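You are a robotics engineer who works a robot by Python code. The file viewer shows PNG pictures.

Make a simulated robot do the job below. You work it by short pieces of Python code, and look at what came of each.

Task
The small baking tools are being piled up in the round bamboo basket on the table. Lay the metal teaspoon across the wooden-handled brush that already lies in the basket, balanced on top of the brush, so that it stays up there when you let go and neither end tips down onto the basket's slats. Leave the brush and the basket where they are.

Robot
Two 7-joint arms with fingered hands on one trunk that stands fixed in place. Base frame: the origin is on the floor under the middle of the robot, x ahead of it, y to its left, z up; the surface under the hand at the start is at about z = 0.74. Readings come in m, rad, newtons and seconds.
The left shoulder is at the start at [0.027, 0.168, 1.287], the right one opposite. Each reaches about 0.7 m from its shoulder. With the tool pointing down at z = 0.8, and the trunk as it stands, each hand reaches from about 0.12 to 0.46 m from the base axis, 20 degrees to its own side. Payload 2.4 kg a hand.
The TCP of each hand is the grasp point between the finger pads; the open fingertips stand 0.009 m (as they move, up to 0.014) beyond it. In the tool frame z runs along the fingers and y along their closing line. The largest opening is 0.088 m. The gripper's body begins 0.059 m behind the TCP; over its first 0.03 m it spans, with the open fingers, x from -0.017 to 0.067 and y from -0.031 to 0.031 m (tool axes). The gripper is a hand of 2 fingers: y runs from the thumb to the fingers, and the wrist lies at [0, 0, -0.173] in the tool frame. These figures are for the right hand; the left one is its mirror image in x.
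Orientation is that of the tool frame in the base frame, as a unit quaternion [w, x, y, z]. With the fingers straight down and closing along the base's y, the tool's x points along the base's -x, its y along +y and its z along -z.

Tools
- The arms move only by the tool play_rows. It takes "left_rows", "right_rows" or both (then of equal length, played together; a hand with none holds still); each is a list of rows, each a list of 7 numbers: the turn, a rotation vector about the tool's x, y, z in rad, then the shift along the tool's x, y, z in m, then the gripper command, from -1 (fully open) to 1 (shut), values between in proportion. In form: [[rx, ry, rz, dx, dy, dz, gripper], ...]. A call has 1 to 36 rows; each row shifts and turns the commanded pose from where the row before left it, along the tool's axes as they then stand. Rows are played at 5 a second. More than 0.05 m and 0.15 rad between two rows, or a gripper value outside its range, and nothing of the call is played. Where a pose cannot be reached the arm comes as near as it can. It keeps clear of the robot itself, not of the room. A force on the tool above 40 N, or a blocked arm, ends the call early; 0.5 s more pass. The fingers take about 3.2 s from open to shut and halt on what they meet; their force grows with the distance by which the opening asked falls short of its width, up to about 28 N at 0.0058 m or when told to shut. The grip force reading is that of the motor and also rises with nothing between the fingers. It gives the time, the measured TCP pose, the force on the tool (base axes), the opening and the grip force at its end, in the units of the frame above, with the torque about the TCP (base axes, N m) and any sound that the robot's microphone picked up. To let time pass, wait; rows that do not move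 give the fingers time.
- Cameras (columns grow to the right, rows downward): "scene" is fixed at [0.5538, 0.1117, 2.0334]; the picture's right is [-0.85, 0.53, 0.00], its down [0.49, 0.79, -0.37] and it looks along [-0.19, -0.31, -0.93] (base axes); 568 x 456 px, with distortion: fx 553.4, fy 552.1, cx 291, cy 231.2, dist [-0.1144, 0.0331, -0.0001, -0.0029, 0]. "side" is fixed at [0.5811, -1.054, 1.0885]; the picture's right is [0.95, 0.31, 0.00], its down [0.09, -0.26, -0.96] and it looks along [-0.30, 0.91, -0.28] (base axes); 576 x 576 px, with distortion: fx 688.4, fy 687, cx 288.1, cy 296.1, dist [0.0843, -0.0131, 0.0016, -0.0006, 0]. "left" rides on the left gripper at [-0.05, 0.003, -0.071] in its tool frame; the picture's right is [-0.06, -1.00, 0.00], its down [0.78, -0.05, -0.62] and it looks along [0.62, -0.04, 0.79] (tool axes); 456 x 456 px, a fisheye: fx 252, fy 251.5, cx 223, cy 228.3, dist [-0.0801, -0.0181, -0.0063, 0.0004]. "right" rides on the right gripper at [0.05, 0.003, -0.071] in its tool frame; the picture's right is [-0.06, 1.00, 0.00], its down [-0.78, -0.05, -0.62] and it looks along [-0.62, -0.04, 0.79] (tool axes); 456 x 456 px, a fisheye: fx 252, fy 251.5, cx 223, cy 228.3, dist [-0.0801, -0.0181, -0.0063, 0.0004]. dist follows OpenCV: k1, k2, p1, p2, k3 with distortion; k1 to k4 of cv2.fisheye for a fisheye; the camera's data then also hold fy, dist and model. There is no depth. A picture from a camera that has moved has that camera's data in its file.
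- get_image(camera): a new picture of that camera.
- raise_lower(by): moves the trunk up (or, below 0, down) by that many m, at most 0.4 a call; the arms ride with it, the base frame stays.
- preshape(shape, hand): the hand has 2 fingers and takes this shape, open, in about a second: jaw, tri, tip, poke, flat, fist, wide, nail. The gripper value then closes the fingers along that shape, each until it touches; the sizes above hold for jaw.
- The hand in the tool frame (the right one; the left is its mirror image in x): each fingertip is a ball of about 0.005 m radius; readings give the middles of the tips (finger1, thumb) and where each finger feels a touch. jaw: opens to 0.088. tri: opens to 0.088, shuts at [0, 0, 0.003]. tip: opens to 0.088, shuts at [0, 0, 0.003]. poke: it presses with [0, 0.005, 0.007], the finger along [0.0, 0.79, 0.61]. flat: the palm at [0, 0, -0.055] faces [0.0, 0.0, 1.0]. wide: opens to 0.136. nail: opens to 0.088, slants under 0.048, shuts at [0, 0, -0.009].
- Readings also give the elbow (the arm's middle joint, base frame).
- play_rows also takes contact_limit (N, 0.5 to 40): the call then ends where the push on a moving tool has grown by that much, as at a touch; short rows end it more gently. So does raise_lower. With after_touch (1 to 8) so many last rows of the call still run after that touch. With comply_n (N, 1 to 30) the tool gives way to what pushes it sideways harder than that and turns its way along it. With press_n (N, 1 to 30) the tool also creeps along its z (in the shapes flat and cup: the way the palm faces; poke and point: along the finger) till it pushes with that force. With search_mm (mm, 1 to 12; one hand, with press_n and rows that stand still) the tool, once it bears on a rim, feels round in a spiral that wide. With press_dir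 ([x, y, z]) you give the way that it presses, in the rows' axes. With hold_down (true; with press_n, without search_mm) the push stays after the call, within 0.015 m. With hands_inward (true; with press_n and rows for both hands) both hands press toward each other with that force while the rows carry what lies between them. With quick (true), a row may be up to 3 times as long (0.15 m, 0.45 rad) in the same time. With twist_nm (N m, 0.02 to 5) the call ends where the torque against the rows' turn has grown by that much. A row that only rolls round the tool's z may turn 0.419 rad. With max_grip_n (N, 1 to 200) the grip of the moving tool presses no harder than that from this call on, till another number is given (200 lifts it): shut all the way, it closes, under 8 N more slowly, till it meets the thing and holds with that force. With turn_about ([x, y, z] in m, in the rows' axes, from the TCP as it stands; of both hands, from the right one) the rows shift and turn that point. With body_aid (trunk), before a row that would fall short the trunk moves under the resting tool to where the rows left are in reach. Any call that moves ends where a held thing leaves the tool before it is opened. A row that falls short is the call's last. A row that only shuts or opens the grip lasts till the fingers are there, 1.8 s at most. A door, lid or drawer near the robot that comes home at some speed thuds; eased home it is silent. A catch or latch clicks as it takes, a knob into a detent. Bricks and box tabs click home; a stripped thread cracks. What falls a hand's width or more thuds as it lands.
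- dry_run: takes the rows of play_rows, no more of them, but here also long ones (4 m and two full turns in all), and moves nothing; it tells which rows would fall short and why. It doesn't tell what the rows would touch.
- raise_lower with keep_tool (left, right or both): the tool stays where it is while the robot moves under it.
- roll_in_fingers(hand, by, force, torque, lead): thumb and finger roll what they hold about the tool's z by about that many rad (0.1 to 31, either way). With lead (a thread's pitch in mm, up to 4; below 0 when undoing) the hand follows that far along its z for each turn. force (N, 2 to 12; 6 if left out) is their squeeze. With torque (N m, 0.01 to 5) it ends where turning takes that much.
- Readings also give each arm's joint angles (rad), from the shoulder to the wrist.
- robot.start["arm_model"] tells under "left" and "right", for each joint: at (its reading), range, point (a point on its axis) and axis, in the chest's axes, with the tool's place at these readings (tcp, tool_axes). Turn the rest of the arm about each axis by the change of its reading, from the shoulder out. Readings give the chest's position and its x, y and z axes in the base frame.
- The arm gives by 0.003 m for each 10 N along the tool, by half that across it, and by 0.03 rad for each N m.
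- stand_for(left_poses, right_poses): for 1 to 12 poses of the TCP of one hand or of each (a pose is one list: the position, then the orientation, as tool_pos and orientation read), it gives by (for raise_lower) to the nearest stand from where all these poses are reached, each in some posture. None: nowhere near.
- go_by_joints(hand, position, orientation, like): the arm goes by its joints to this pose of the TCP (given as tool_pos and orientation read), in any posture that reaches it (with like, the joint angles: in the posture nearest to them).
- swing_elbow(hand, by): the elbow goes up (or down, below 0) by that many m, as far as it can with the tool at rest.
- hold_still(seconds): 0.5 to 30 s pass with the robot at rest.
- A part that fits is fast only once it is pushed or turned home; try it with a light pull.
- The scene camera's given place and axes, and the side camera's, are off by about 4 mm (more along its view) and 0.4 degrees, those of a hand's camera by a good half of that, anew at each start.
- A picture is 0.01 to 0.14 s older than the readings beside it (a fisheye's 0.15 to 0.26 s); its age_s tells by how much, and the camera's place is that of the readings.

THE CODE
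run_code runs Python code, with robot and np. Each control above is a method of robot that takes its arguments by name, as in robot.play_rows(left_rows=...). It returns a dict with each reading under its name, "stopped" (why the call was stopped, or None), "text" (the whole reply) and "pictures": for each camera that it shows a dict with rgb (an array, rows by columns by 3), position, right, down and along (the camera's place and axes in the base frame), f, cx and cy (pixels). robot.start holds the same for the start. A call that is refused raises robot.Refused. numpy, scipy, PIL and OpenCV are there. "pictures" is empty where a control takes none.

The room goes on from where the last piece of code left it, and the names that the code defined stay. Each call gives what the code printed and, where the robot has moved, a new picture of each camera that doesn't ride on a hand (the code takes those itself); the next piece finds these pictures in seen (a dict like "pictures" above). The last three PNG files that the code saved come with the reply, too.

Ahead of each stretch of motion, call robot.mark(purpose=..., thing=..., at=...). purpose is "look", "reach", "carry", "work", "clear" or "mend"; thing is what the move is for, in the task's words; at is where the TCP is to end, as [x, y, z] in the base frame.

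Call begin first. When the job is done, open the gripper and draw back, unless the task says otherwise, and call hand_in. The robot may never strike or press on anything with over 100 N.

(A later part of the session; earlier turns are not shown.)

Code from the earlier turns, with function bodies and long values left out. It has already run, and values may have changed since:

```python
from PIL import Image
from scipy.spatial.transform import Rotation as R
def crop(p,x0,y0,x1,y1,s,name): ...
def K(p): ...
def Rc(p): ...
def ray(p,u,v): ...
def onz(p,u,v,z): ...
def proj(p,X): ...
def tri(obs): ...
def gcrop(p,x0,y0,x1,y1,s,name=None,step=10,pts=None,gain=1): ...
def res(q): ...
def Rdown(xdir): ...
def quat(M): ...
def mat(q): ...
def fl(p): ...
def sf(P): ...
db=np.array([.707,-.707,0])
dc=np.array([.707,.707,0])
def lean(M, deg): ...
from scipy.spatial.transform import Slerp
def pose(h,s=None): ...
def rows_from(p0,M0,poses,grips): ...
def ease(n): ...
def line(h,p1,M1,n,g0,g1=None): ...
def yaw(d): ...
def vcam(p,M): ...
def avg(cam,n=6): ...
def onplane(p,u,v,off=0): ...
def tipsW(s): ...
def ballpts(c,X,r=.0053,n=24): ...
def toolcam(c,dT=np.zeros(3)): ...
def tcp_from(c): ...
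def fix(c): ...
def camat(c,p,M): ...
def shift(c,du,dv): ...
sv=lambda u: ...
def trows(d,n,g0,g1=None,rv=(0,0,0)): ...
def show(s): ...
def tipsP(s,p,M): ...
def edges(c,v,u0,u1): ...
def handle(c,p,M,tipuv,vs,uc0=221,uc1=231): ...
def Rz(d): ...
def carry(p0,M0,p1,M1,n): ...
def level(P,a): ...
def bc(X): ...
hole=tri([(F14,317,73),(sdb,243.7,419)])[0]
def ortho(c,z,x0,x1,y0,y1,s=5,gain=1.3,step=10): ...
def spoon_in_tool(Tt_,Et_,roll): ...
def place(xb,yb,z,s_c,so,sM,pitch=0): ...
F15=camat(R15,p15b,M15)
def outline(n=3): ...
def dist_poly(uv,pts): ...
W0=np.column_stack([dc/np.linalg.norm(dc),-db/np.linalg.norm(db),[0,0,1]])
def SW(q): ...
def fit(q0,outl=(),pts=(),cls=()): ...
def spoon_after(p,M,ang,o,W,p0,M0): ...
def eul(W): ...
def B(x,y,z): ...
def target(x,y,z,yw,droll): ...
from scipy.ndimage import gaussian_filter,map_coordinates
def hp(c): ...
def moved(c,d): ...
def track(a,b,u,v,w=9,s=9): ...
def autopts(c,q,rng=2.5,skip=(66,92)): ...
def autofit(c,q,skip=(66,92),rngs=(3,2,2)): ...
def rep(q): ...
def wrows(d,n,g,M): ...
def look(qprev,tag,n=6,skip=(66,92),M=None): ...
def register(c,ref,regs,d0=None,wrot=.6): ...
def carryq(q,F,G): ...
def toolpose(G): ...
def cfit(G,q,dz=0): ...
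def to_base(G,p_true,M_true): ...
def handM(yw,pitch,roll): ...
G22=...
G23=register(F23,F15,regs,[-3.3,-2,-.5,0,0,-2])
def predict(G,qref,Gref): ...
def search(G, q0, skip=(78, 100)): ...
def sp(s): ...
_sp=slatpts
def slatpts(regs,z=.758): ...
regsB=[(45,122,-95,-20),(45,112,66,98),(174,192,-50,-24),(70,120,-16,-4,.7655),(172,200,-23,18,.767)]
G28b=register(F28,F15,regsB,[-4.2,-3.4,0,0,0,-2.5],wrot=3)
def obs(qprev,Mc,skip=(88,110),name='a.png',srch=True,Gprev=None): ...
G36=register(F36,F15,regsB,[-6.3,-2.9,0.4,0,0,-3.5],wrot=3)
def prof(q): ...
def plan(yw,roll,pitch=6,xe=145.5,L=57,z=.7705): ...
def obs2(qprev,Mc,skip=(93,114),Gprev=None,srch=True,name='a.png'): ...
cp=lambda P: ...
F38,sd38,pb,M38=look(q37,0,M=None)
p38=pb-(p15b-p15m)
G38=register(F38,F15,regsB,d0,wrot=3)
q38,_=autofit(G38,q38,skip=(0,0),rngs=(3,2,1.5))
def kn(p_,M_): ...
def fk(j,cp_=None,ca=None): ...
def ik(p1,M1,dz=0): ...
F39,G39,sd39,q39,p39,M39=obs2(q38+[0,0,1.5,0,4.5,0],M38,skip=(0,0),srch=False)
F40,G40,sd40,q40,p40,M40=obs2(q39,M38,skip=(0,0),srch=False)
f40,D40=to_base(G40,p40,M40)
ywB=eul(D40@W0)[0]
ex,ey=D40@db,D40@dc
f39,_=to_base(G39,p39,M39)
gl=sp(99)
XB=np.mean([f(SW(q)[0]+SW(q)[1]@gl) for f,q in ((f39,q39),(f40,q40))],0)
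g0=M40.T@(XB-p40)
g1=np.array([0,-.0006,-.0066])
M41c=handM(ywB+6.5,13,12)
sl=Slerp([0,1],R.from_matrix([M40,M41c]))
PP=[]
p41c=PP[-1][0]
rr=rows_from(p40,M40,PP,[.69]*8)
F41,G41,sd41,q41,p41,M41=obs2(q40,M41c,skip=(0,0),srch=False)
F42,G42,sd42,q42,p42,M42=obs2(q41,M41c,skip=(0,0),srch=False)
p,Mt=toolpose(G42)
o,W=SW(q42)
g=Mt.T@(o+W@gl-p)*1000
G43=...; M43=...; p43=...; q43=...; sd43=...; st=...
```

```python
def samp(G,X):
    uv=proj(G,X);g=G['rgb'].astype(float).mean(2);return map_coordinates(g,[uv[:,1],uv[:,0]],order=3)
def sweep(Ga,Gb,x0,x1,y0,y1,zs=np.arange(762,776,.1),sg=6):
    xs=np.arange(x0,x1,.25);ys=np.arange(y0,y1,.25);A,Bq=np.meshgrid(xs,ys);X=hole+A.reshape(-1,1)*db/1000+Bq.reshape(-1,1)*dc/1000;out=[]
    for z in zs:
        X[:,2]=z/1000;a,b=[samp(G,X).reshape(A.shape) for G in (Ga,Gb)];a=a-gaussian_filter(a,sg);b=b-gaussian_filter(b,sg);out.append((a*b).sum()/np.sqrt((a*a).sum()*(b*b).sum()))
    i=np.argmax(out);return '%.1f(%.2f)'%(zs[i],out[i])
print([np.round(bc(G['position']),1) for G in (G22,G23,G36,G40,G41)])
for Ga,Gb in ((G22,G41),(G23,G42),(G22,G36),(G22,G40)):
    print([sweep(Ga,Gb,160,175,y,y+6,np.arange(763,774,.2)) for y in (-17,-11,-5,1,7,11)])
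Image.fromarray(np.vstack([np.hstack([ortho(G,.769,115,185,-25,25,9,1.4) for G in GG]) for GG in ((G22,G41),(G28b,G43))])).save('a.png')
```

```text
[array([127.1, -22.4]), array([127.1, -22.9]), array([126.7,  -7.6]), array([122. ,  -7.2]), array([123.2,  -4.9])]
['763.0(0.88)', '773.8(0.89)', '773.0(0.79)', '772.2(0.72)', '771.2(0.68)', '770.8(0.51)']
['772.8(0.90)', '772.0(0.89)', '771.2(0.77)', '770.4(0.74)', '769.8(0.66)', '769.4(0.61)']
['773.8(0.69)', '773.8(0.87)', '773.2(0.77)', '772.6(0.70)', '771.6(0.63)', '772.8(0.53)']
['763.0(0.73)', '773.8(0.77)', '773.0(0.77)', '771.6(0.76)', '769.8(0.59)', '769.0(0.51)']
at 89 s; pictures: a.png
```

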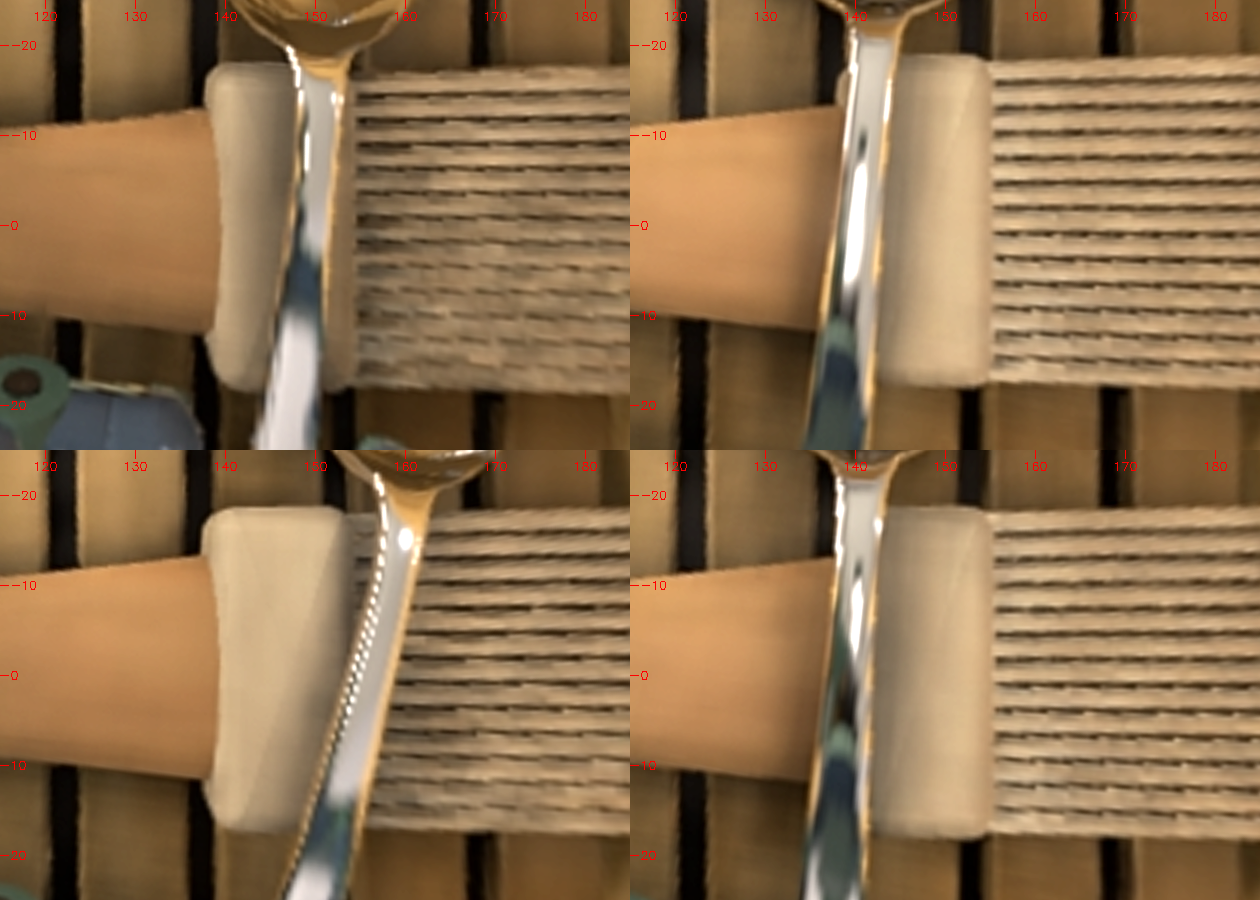

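```python
f43,D43=to_base(G43,p43,M43);ywB=eul(D43@W0)[0];ex,ey=D43@db,D43@dc;c0=f43(B(95.5,0,.8));print(ywB)
gp=np.array([0.0003,-.0008,-.0056]);X0=p43+M43@gp
y41=-R.from_matrix(handM(0,0,0).T@M41c).as_euler('ZYX',degrees=True)[0];print(y41)
PP=[]
for t in np.clip(ease(12),0,1):
    u=1-(1-t)**1.4
    Mx=handM(y41+11*u,13+5*u,12-3.5*t**1.5);X=X0-ex*.0077*t**1.3+ey*.0008*u;PP.append((X-Mx@gp,Mx))
M44c=PP[-1][1];p44c=PP[-1][0]
for a in PP[2::3]: print(kn(*a),ik(*a))
rr=rows_from(X0-M41c@gp,M41c,PP,[1]*12)
if max(ik(*a)[1] for a in PP)<.2:
    robot.mark(purpose='mend',thing='metal teaspoon',at=fl(p44c))
    st=robot.play_rows(right_rows=rr+[[0,0,0,0,0,0,1]]*2);show(st);print(p44c)
    o,W=SW(q43);c_=o+W@gl;o2=c_+R.from_euler('z',11,degrees=True).apply(o-c_)-db*.0077+dc*.0008
    F44,G44,sd44,q44,p44,M44=obs2(np.r_[o2*1000,q43[3]+11,q43[4],-11],M44c,skip=(90,109),srch=True);print(track(sd43,sd44,210,490))
```

```text
1.9251910445950329
8.849510256854982
90.1 (array([ 1.22,  0.86, -1.09,  0.57,  1.01, -1.25, -2.84]), np.float64(0.0), np.float64(0.0))
89.5 (array([ 1.21,  0.88, -1.1 ,  0.63,  1.  , -1.26, -2.88]), np.float64(0.0), np.float64(0.0))
88.4 (array([ 1.21,  0.89, -1.12,  0.66,  0.99, -1.28, -2.91]), np.float64(0.0), np.float64(0.0))
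87.8 (array([ 1.21,  0.89, -1.12,  0.66,  0.99, -1.29, -2.92]), np.float64(0.0), np.float64(0.0))
time_s: 92.2
right_tool_pos: [0.4541, -0.5121, 0.7671]
right_orientation: [-0.093, -0.539, 0.824, -0.146]
right_contact_force: [0.3, -0.1, -0.3]
right_mean force: [-0.54, -0.62, -0.19]
right_torque: [0.02, 0.0, -0.03]
right_gripper_width: 0.0044
right_grip_force: 2.8
right_shape: nail
right_fingertips: [[-0.0002, 0.0048, -0.0089], [0.0001, -0.0092, -0.009]]
right_touch: [[-0.0013, 0.0035, -0.0043], [-0.0025, -0.005, -0.0042]]
right_joint angles: [1.199, 0.892, -1.11, 0.675, 0.981, -1.293, -2.909]
right_elbow: [0.224, -0.364, 0.9863]
right joints allow a turn about the tool's z of: [6.109, 0.0]
trunk travel left (down, up): [-0.294, 0.556]
chest position: [0.033, -0.0013, 1.0669]
chest axes: [[0.9926, 0.0001, -0.1214], [0.0, 1.0, 0.0008], [0.1214, -0.0008, 0.9926]]
[ 0.4551 -0.5127  0.7673]
reg [-5.98 -4.18 -1.02 -0.02 -0.02 -2.73] 0.75
auto [ 404.1  -603.46  772.99   19.58   -3.24   -5.17] 145 med 0.29
s0 (160.6 -61.5 z773.0)  s25 (152.3 -37.9 z772.9)  s45 (145.6 -19.2 z775.1)  s77 (135.0 11.1 z774.7)  s125 (119.5 57.0 z769.0)
x139 y-18:s46.3 z775.5 | y0:s65.4 z776.3 | y17:s83.2 z773.8 | z25 772.9 z125 769.0  yaw 19.6 pitch -3.2 roll -5.2
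in tool [ 0.2 -1.  -4.4] tip [125.9  33.2] 774.4
(array([ 0.06, -0.03]), np.float32(0.99))
at 92 s; pictures: scene, side, a.png
```

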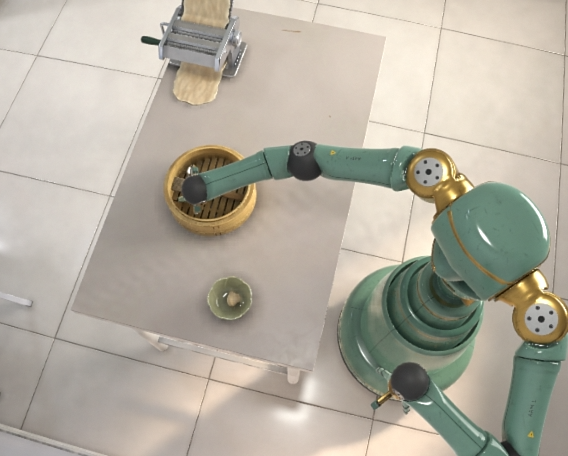

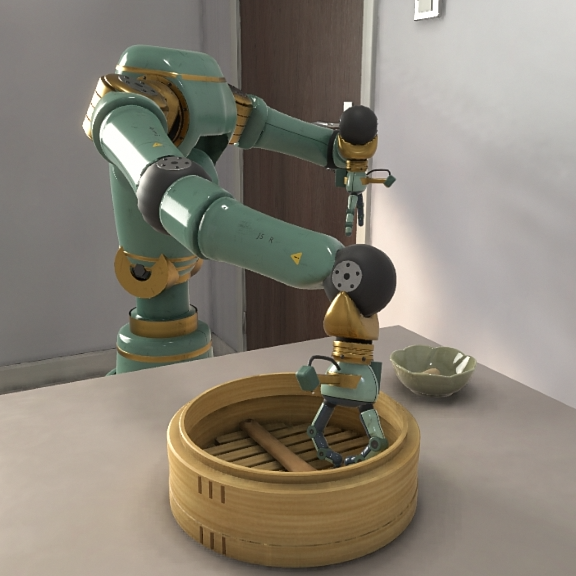

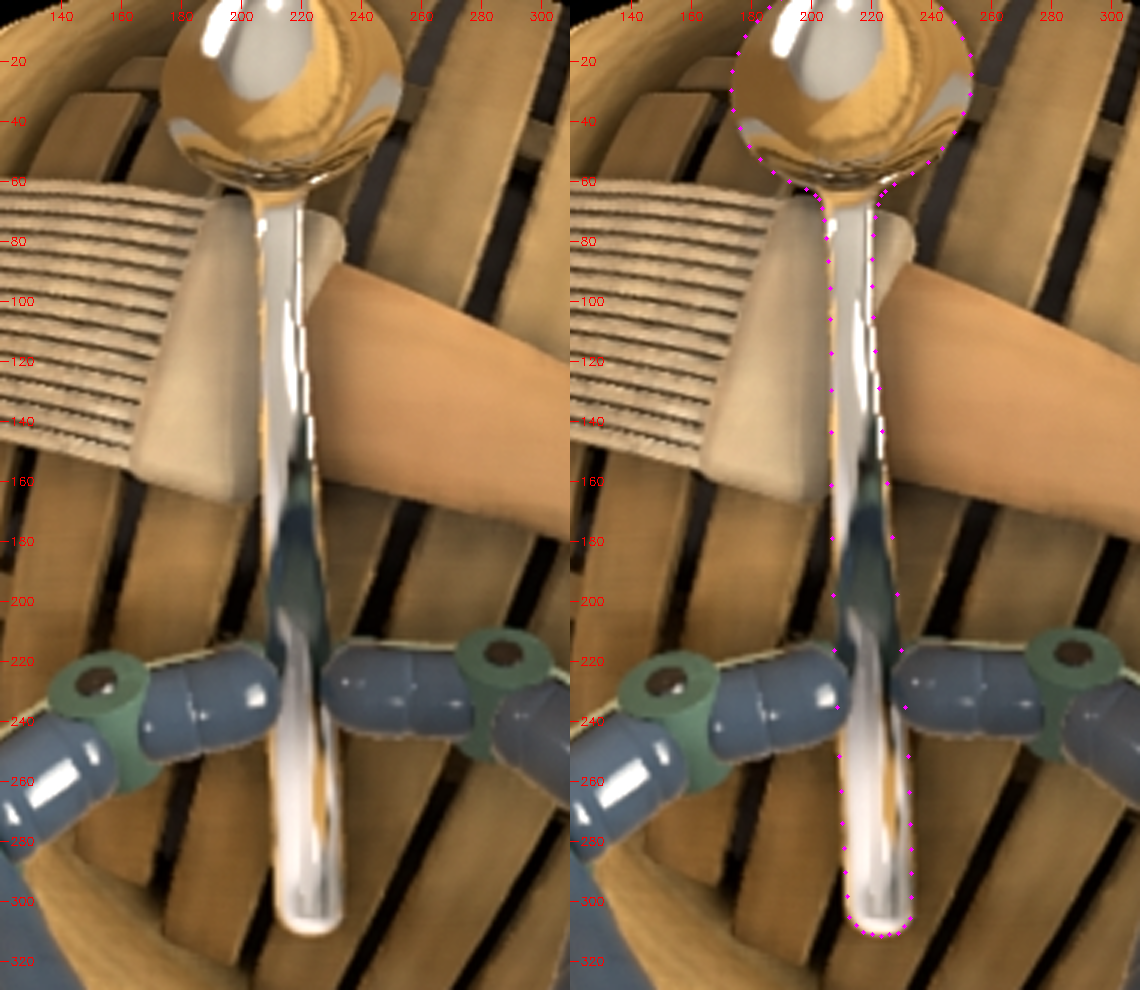

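```python
robot.mark(purpose='clear',thing='metal teaspoon',at=fl(p44))
st=robot.play_rows(right_rows=[[0,0,0,0,0,0,.82],[0,0,0,0,0,0,.68]]+[[0,0,0,0,0,0,.68]]*4);show(st)
d0=[-6.1,-4,-.7,0,0,-2.9]
F45,G45,sd45,q45,p45,M45=obs2(q44+[0,0,-1,0,-1,2],M44c,skip=(0,0),srch=False);print(track(sd44,sd45,210,490))
Image.fromarray(np.hstack([gcrop(s_,310,425,390,480,8,gain=1.4) for s_ in (sd44,sd45)])).save('b.png')
```

```text
time_s: 94.0
right_tool_pos: [0.4542, -0.5119, 0.7671]
right_orientation: [-0.093, -0.539, 0.824, -0.146]
right_contact_force: [0.9, 0.6, 1.3]
right_mean force: [-0.11, -0.27, -0.06]
right_torque: [0.01, 0.0, 0.0]
right_gripper_width: 0.0134
right_grip_force: 0.0
right_shape: nail
right_fingertips: [[0.0002, 0.0116, -0.0087], [-0.0001, -0.0132, -0.0096]]
right_joint angles: [1.199, 0.892, -1.11, 0.675, 0.981, -1.293, -2.909]
right_elbow: [0.224, -0.364, 0.9863]
right joints allow a turn about the tool's z of: [6.109, 0.0]
trunk travel left (down, up): [-0.294, 0.556]
chest position: [0.033, -0.0012, 1.0669]
chest axes: [[0.9926, 0.0001, -0.1214], [0.0, 1.0, 0.0007], [0.1214, -0.0007, 0.9926]]
reg [-5.62 -3.83 -1.11 -0.05 -0.02 -2.87] 0.74
auto [ 404.16 -603.15  772.41   19.63   -3.56   -8.01] 163 med 0.31
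s0 (160.4 -61.3 z772.4)  s25 (152.2 -37.6 z772.5)  s45 (145.4 -18.9 z774.8)  s77 (134.9 11.4 z774.6)  s125 (119.7 57.4 z769.2)
x139 y-18:s46.0 z775.1 | y0:s65.1 z776.1 | y17:s82.8 z773.8 | z25 772.5 z125 769.2  yaw 19.6 pitch -3.6 roll -8.0
in tool [ 0.6 -1.  -4.4] tip [126.  34.] 774.3
(array([-0.01,  0.06]), np.float32(1.0))
at 94 s; pictures: scene, side, a.png, b.png
```

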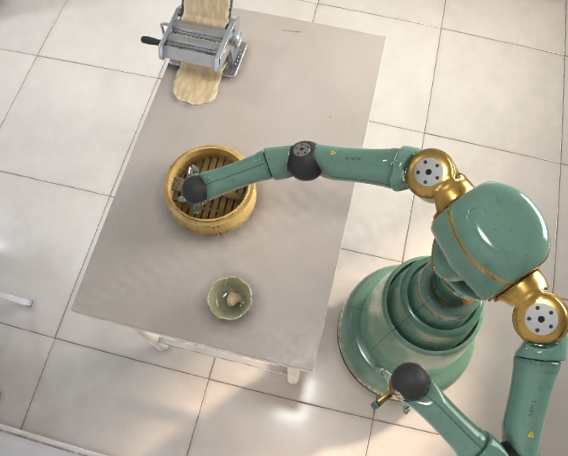

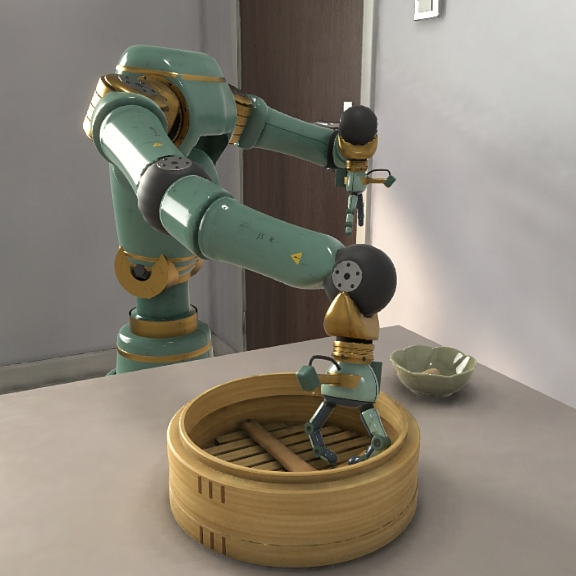

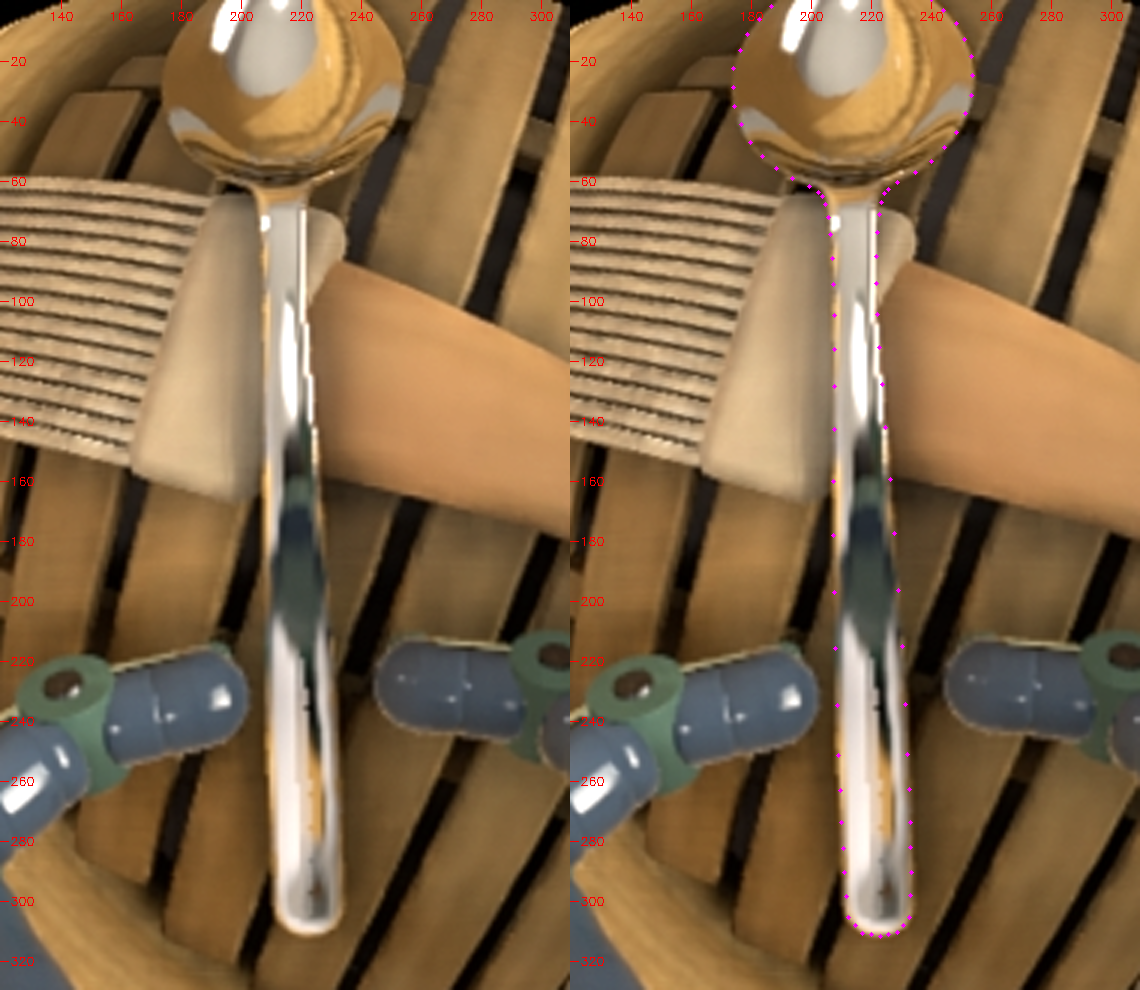

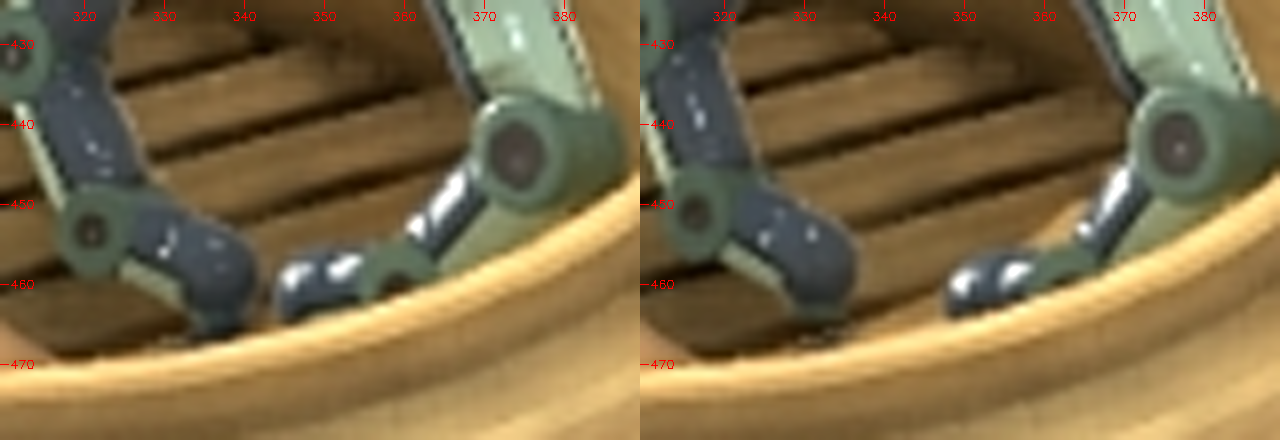

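```python
n=18;ts=np.clip(ease(n),0,1);PP=[];gg=[]
for t in ts:
    h=.135*t;u=np.clip((h-.02)/.115,0,1)**1.5
    PP.append((p45+[0,0,h]-ex*.02*u,handM(y41+11-5*u,18-4*u,8.5+2*u)))
i0=int(np.argmax(ts*.135>.045));gg=[.68 if i<i0 else .68-1.68*(i-i0+1)/(n-i0) for i in range(n)]
gg=list(np.clip(gg,-1,1))
for a in PP[3::3]+[PP[-1]]: print(kn(*a),ik(*a))
rr=rows_from(p45,M44c,PP,gg)
if max(ik(*a)[1] for a in PP)<.5:
    robot.mark(purpose='clear',thing='metal teaspoon',at=fl(PP[-1][0]))
    st=robot.play_rows(right_rows=rr+[[0,0,0,0,0,0,-1]]*2);show(st)
    cA=avg('right',6)
    Image.fromarray(np.hstack([gcrop(cA,0,0,456,456,2,step=50,gain=1.2)])).save('a.png')
```

```text
86.4 (array([ 1.22,  0.93, -1.12,  0.75,  0.99, -1.34, -2.89]), np.float64(0.0), np.float64(0.0))
84.6 (array([ 1.26,  0.99, -1.11,  0.85,  1.  , -1.42, -2.86]), np.float64(0.0), np.float64(0.0))
80.1 (array([ 1.3 ,  1.05, -1.08,  0.96,  1.01, -1.51, -2.82]), np.float64(0.0), np.float64(0.0))
74.6 (array([ 1.34,  1.09, -1.06,  1.05,  1.02, -1.6 , -2.78]), np.float64(0.0), np.float64(0.0))
70.3 (array([ 1.37,  1.12, -1.04,  1.1 ,  1.04, -1.65, -2.75]), np.float64(0.0), np.float64(0.0))
69.3 (array([ 1.37,  1.13, -1.03,  1.11,  1.04, -1.66, -2.75]), np.float64(0.0), np.float64(0.0))
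time_s: 98.9
right_tool_pos: [0.4396, -0.4989, 0.9005]
right_orientation: [-0.06, -0.505, 0.85, -0.138]
right_contact_force: [-0.4, -0.3, 0.1]
right_mean force: [-0.05, 0.1, -0.05]
right_torque: [0.03, 0.03, 0.0]
right_gripper_width: 0.0871
right_grip_force: 0.2
right_shape: nail
right_fingertips: [[0.0002, 0.0503, 0.0034], [0.0008, -0.0502, 0.0038]]
right_joint angles: [1.361, 1.121, -1.009, 1.108, 1.025, -1.672, -2.758]
right_elbow: [0.1861, -0.4017, 1.0315]
right joints allow a turn about the tool's z of: [6.283, -0.175]
trunk travel left (down, up): [-0.294, 0.556]
chest position: [0.0329, -0.0013, 1.0669]
chest axes: [[0.9926, 0.0001, -0.1213], [0.0, 1.0, 0.0008], [0.1213, -0.0008, 0.9926]]
at 99 s; pictures: scene, side, a.png
```

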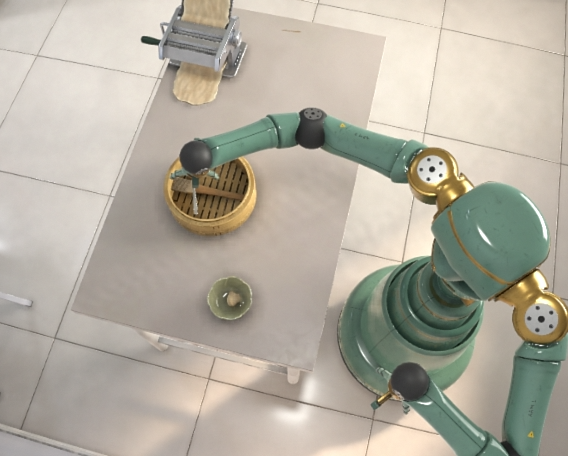

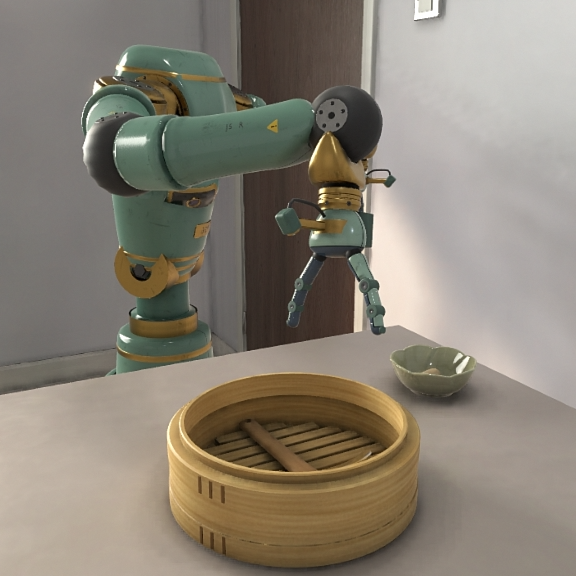

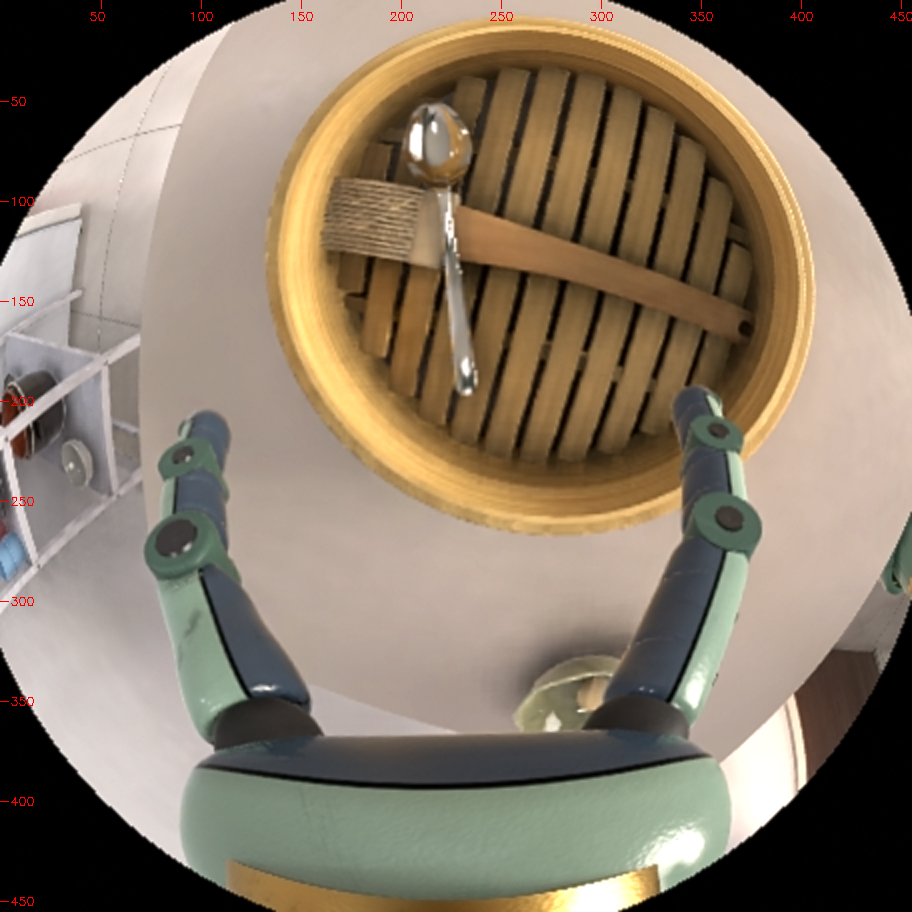

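```python
sA=avg('side',6)
st=robot.hold_still(seconds=10)
cB=avg('right',6);sB=avg('side',6)
print('bowl',track(cA,cB,218,72),'handle end',track(cA,cB,232,190),'side',track(sA,sB,364,456))
F46,_,pb,M46=look(q45,0,M=PP[-1][1]);G46=register(F46,F15,regsB,[-6,-4,0,0,0,-3],wrot=3)
o,W=SW(q45);f45,_=to_base(G45,p45,M45)
Ob=np.array([f45(x) for x in o+outline(1)@W.T])
Image.fromarray(np.hstack([gcrop(cA,180,35,270,210,5,gain=1.3,step=20),gcrop(cB,180,35,270,210,5,gain=1.3,step=20),gcrop(F46,180,35,270,210,5,gain=1.3,step=20,pts=proj(G46,o+outline(1)@W.T))])).save('a.png')
Image.fromarray(np.hstack([gcrop(s_,330,435,385,475,9,gain=1.5) for s_ in (sd45,sA,sB)])).save('b.png')
s0=robot.start['pictures'];scB=avg('scene',4)
Image.fromarray(np.hstack([gcrop(c,130,0,290,335,3,step=50) for c in (s0['scene'],scB)])).save('c.png')
```

```text
bowl (array([0.14, 0.71]), np.float32(0.95)) handle end (array([0.3 , 0.47]), np.float32(0.92)) side (array([ 0.  , -0.02]), np.float32(1.0))
reg [-5.39 -2.12 -1.74  0.01  0.   -2.64] 0.58
at 109 s; pictures: scene, side, a.png, b.png, c.png
```

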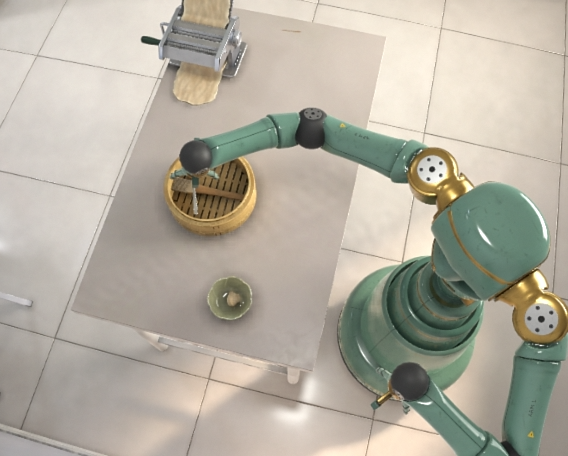

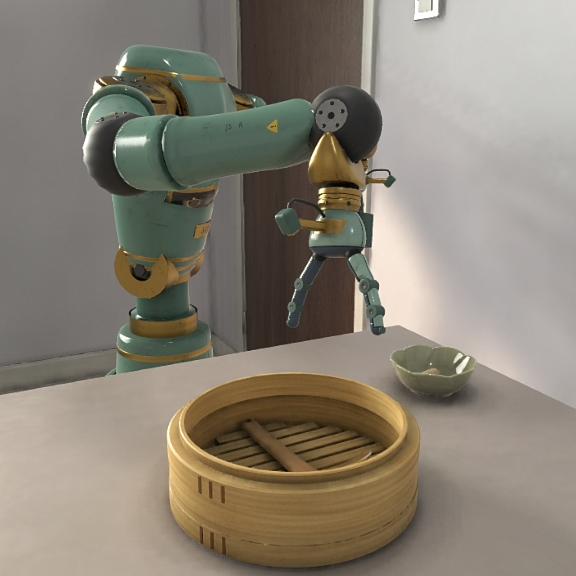

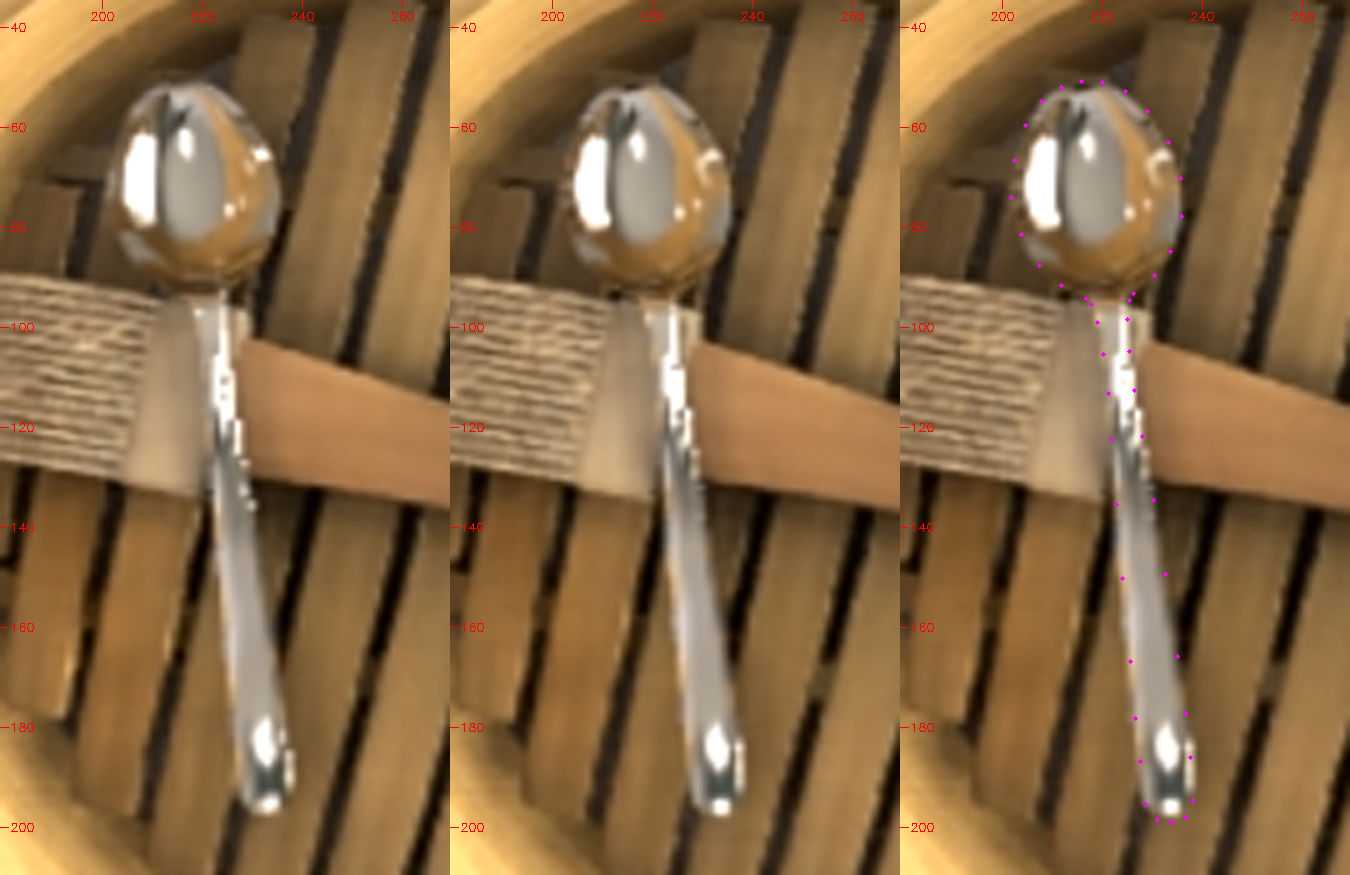

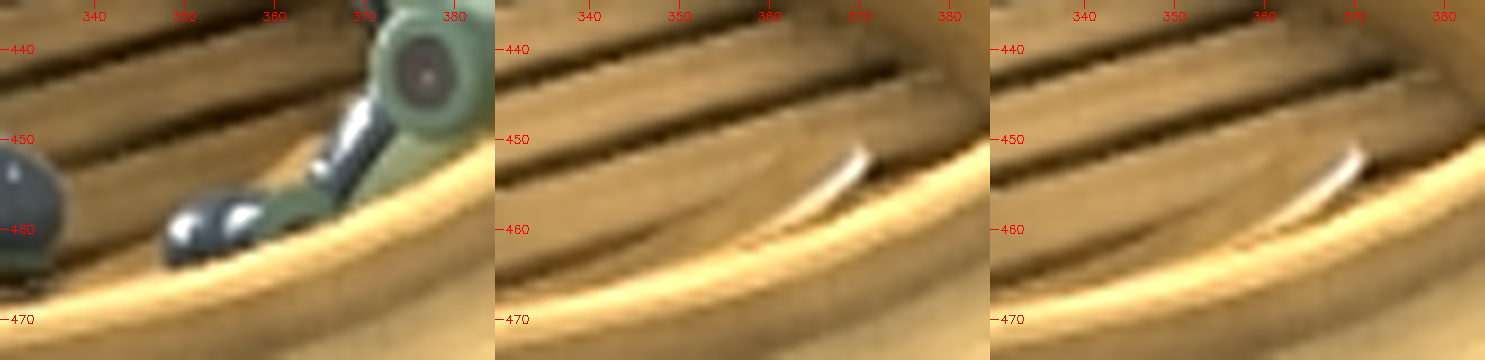

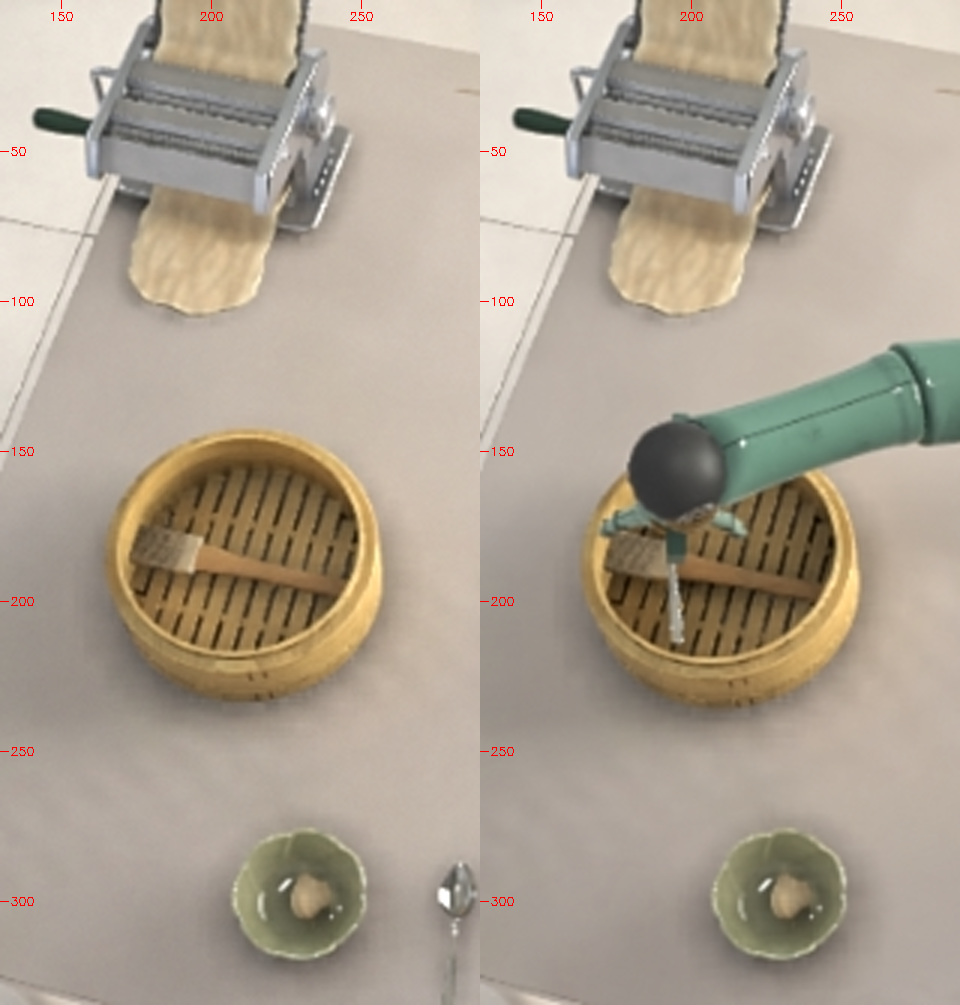

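```python
X=_sp([(20,100,22,70)],.758);Xb=np.array([f45(x) for x in X]);a=samp(G46,X)
g=sB['rgb'].astype(float).mean(2);g=g/gaussian_filter(g,5);uv=proj(sB,Xb)
ga=G46['rgb'].astype(float).mean(2);ga=ga/gaussian_filter(ga,8);ua=proj(G46,X);a=map_coordinates(ga,[ua[:,1],ua[:,0]],order=1)
cc=[(np.corrcoef(a,map_coordinates(g,[uv[:,1]+dv,uv[:,0]],order=1))[0,1],dv) for dv in np.arange(-8,8,.25)]
pk=[(round(c,2),d) for i,(c,d) in enumerate(cc[1:-1],1) if c>cc[i-1][0] and c>cc[i+1][0] and c>.2];print(pk)
ims=[]
for sd_,G_,q_,p_,M_ in ((sd38,G38,q38,p38,M38),(sd40,G40,q40,p40,M40),(sB,G45,q45,p45,M45)):
    f_,_=to_base(G_,p_,M_);o,W=SW(q_);Ob=np.array([f_(x) for x in o+outline(2)@W.T]);Ob=Ob[np.r_[outline(2)[:,0]>.1]]
    ims.append(np.vstack([gcrop(sd_,335,435,390,475,9,gain=1.5,pts=P_) for P_ in (None,proj(sd_,Ob))]))
Image.fromarray(np.hstack(ims)).save('a.png')
```

```text
[(np.float64(0.93), np.float64(1.5))]
at 109 s; pictures: a.png
```

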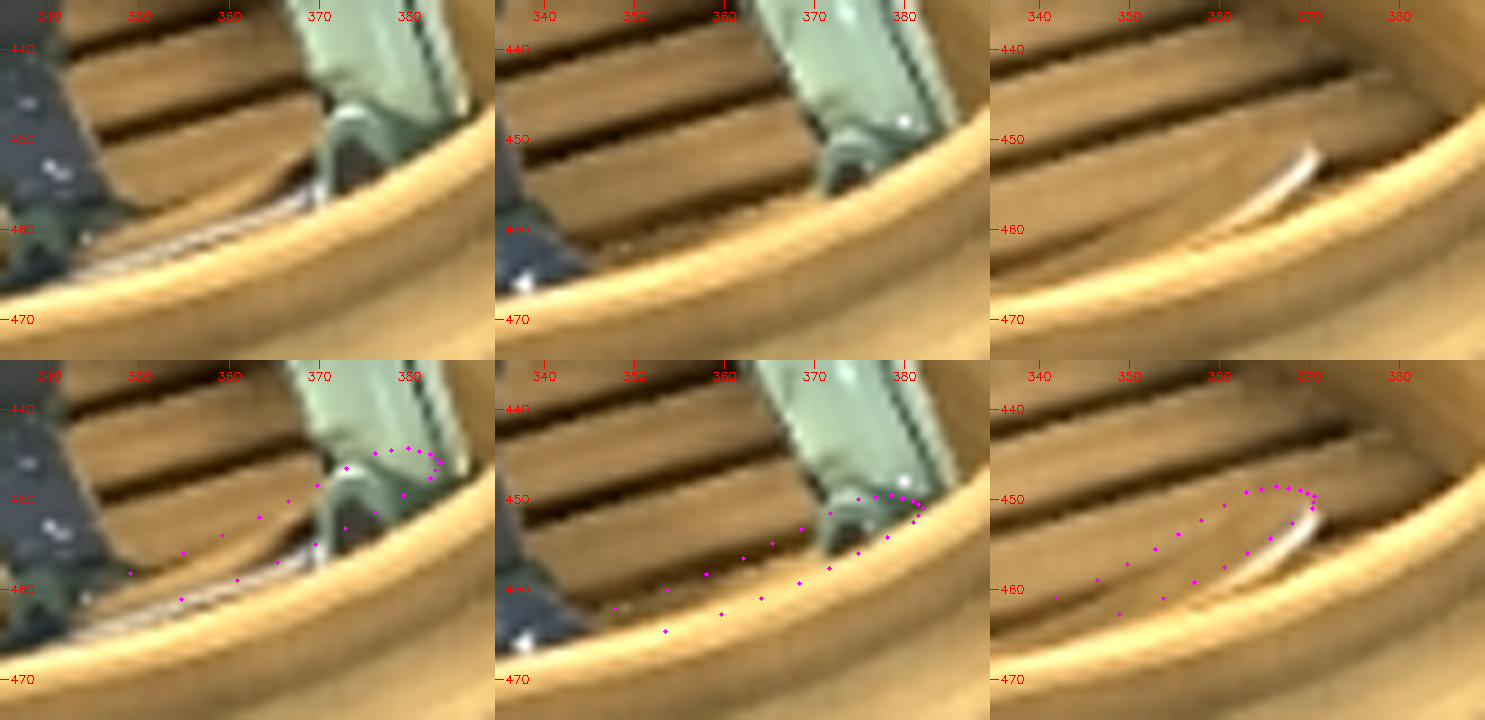

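Request:
hand_in()

```text
Handed in.
```

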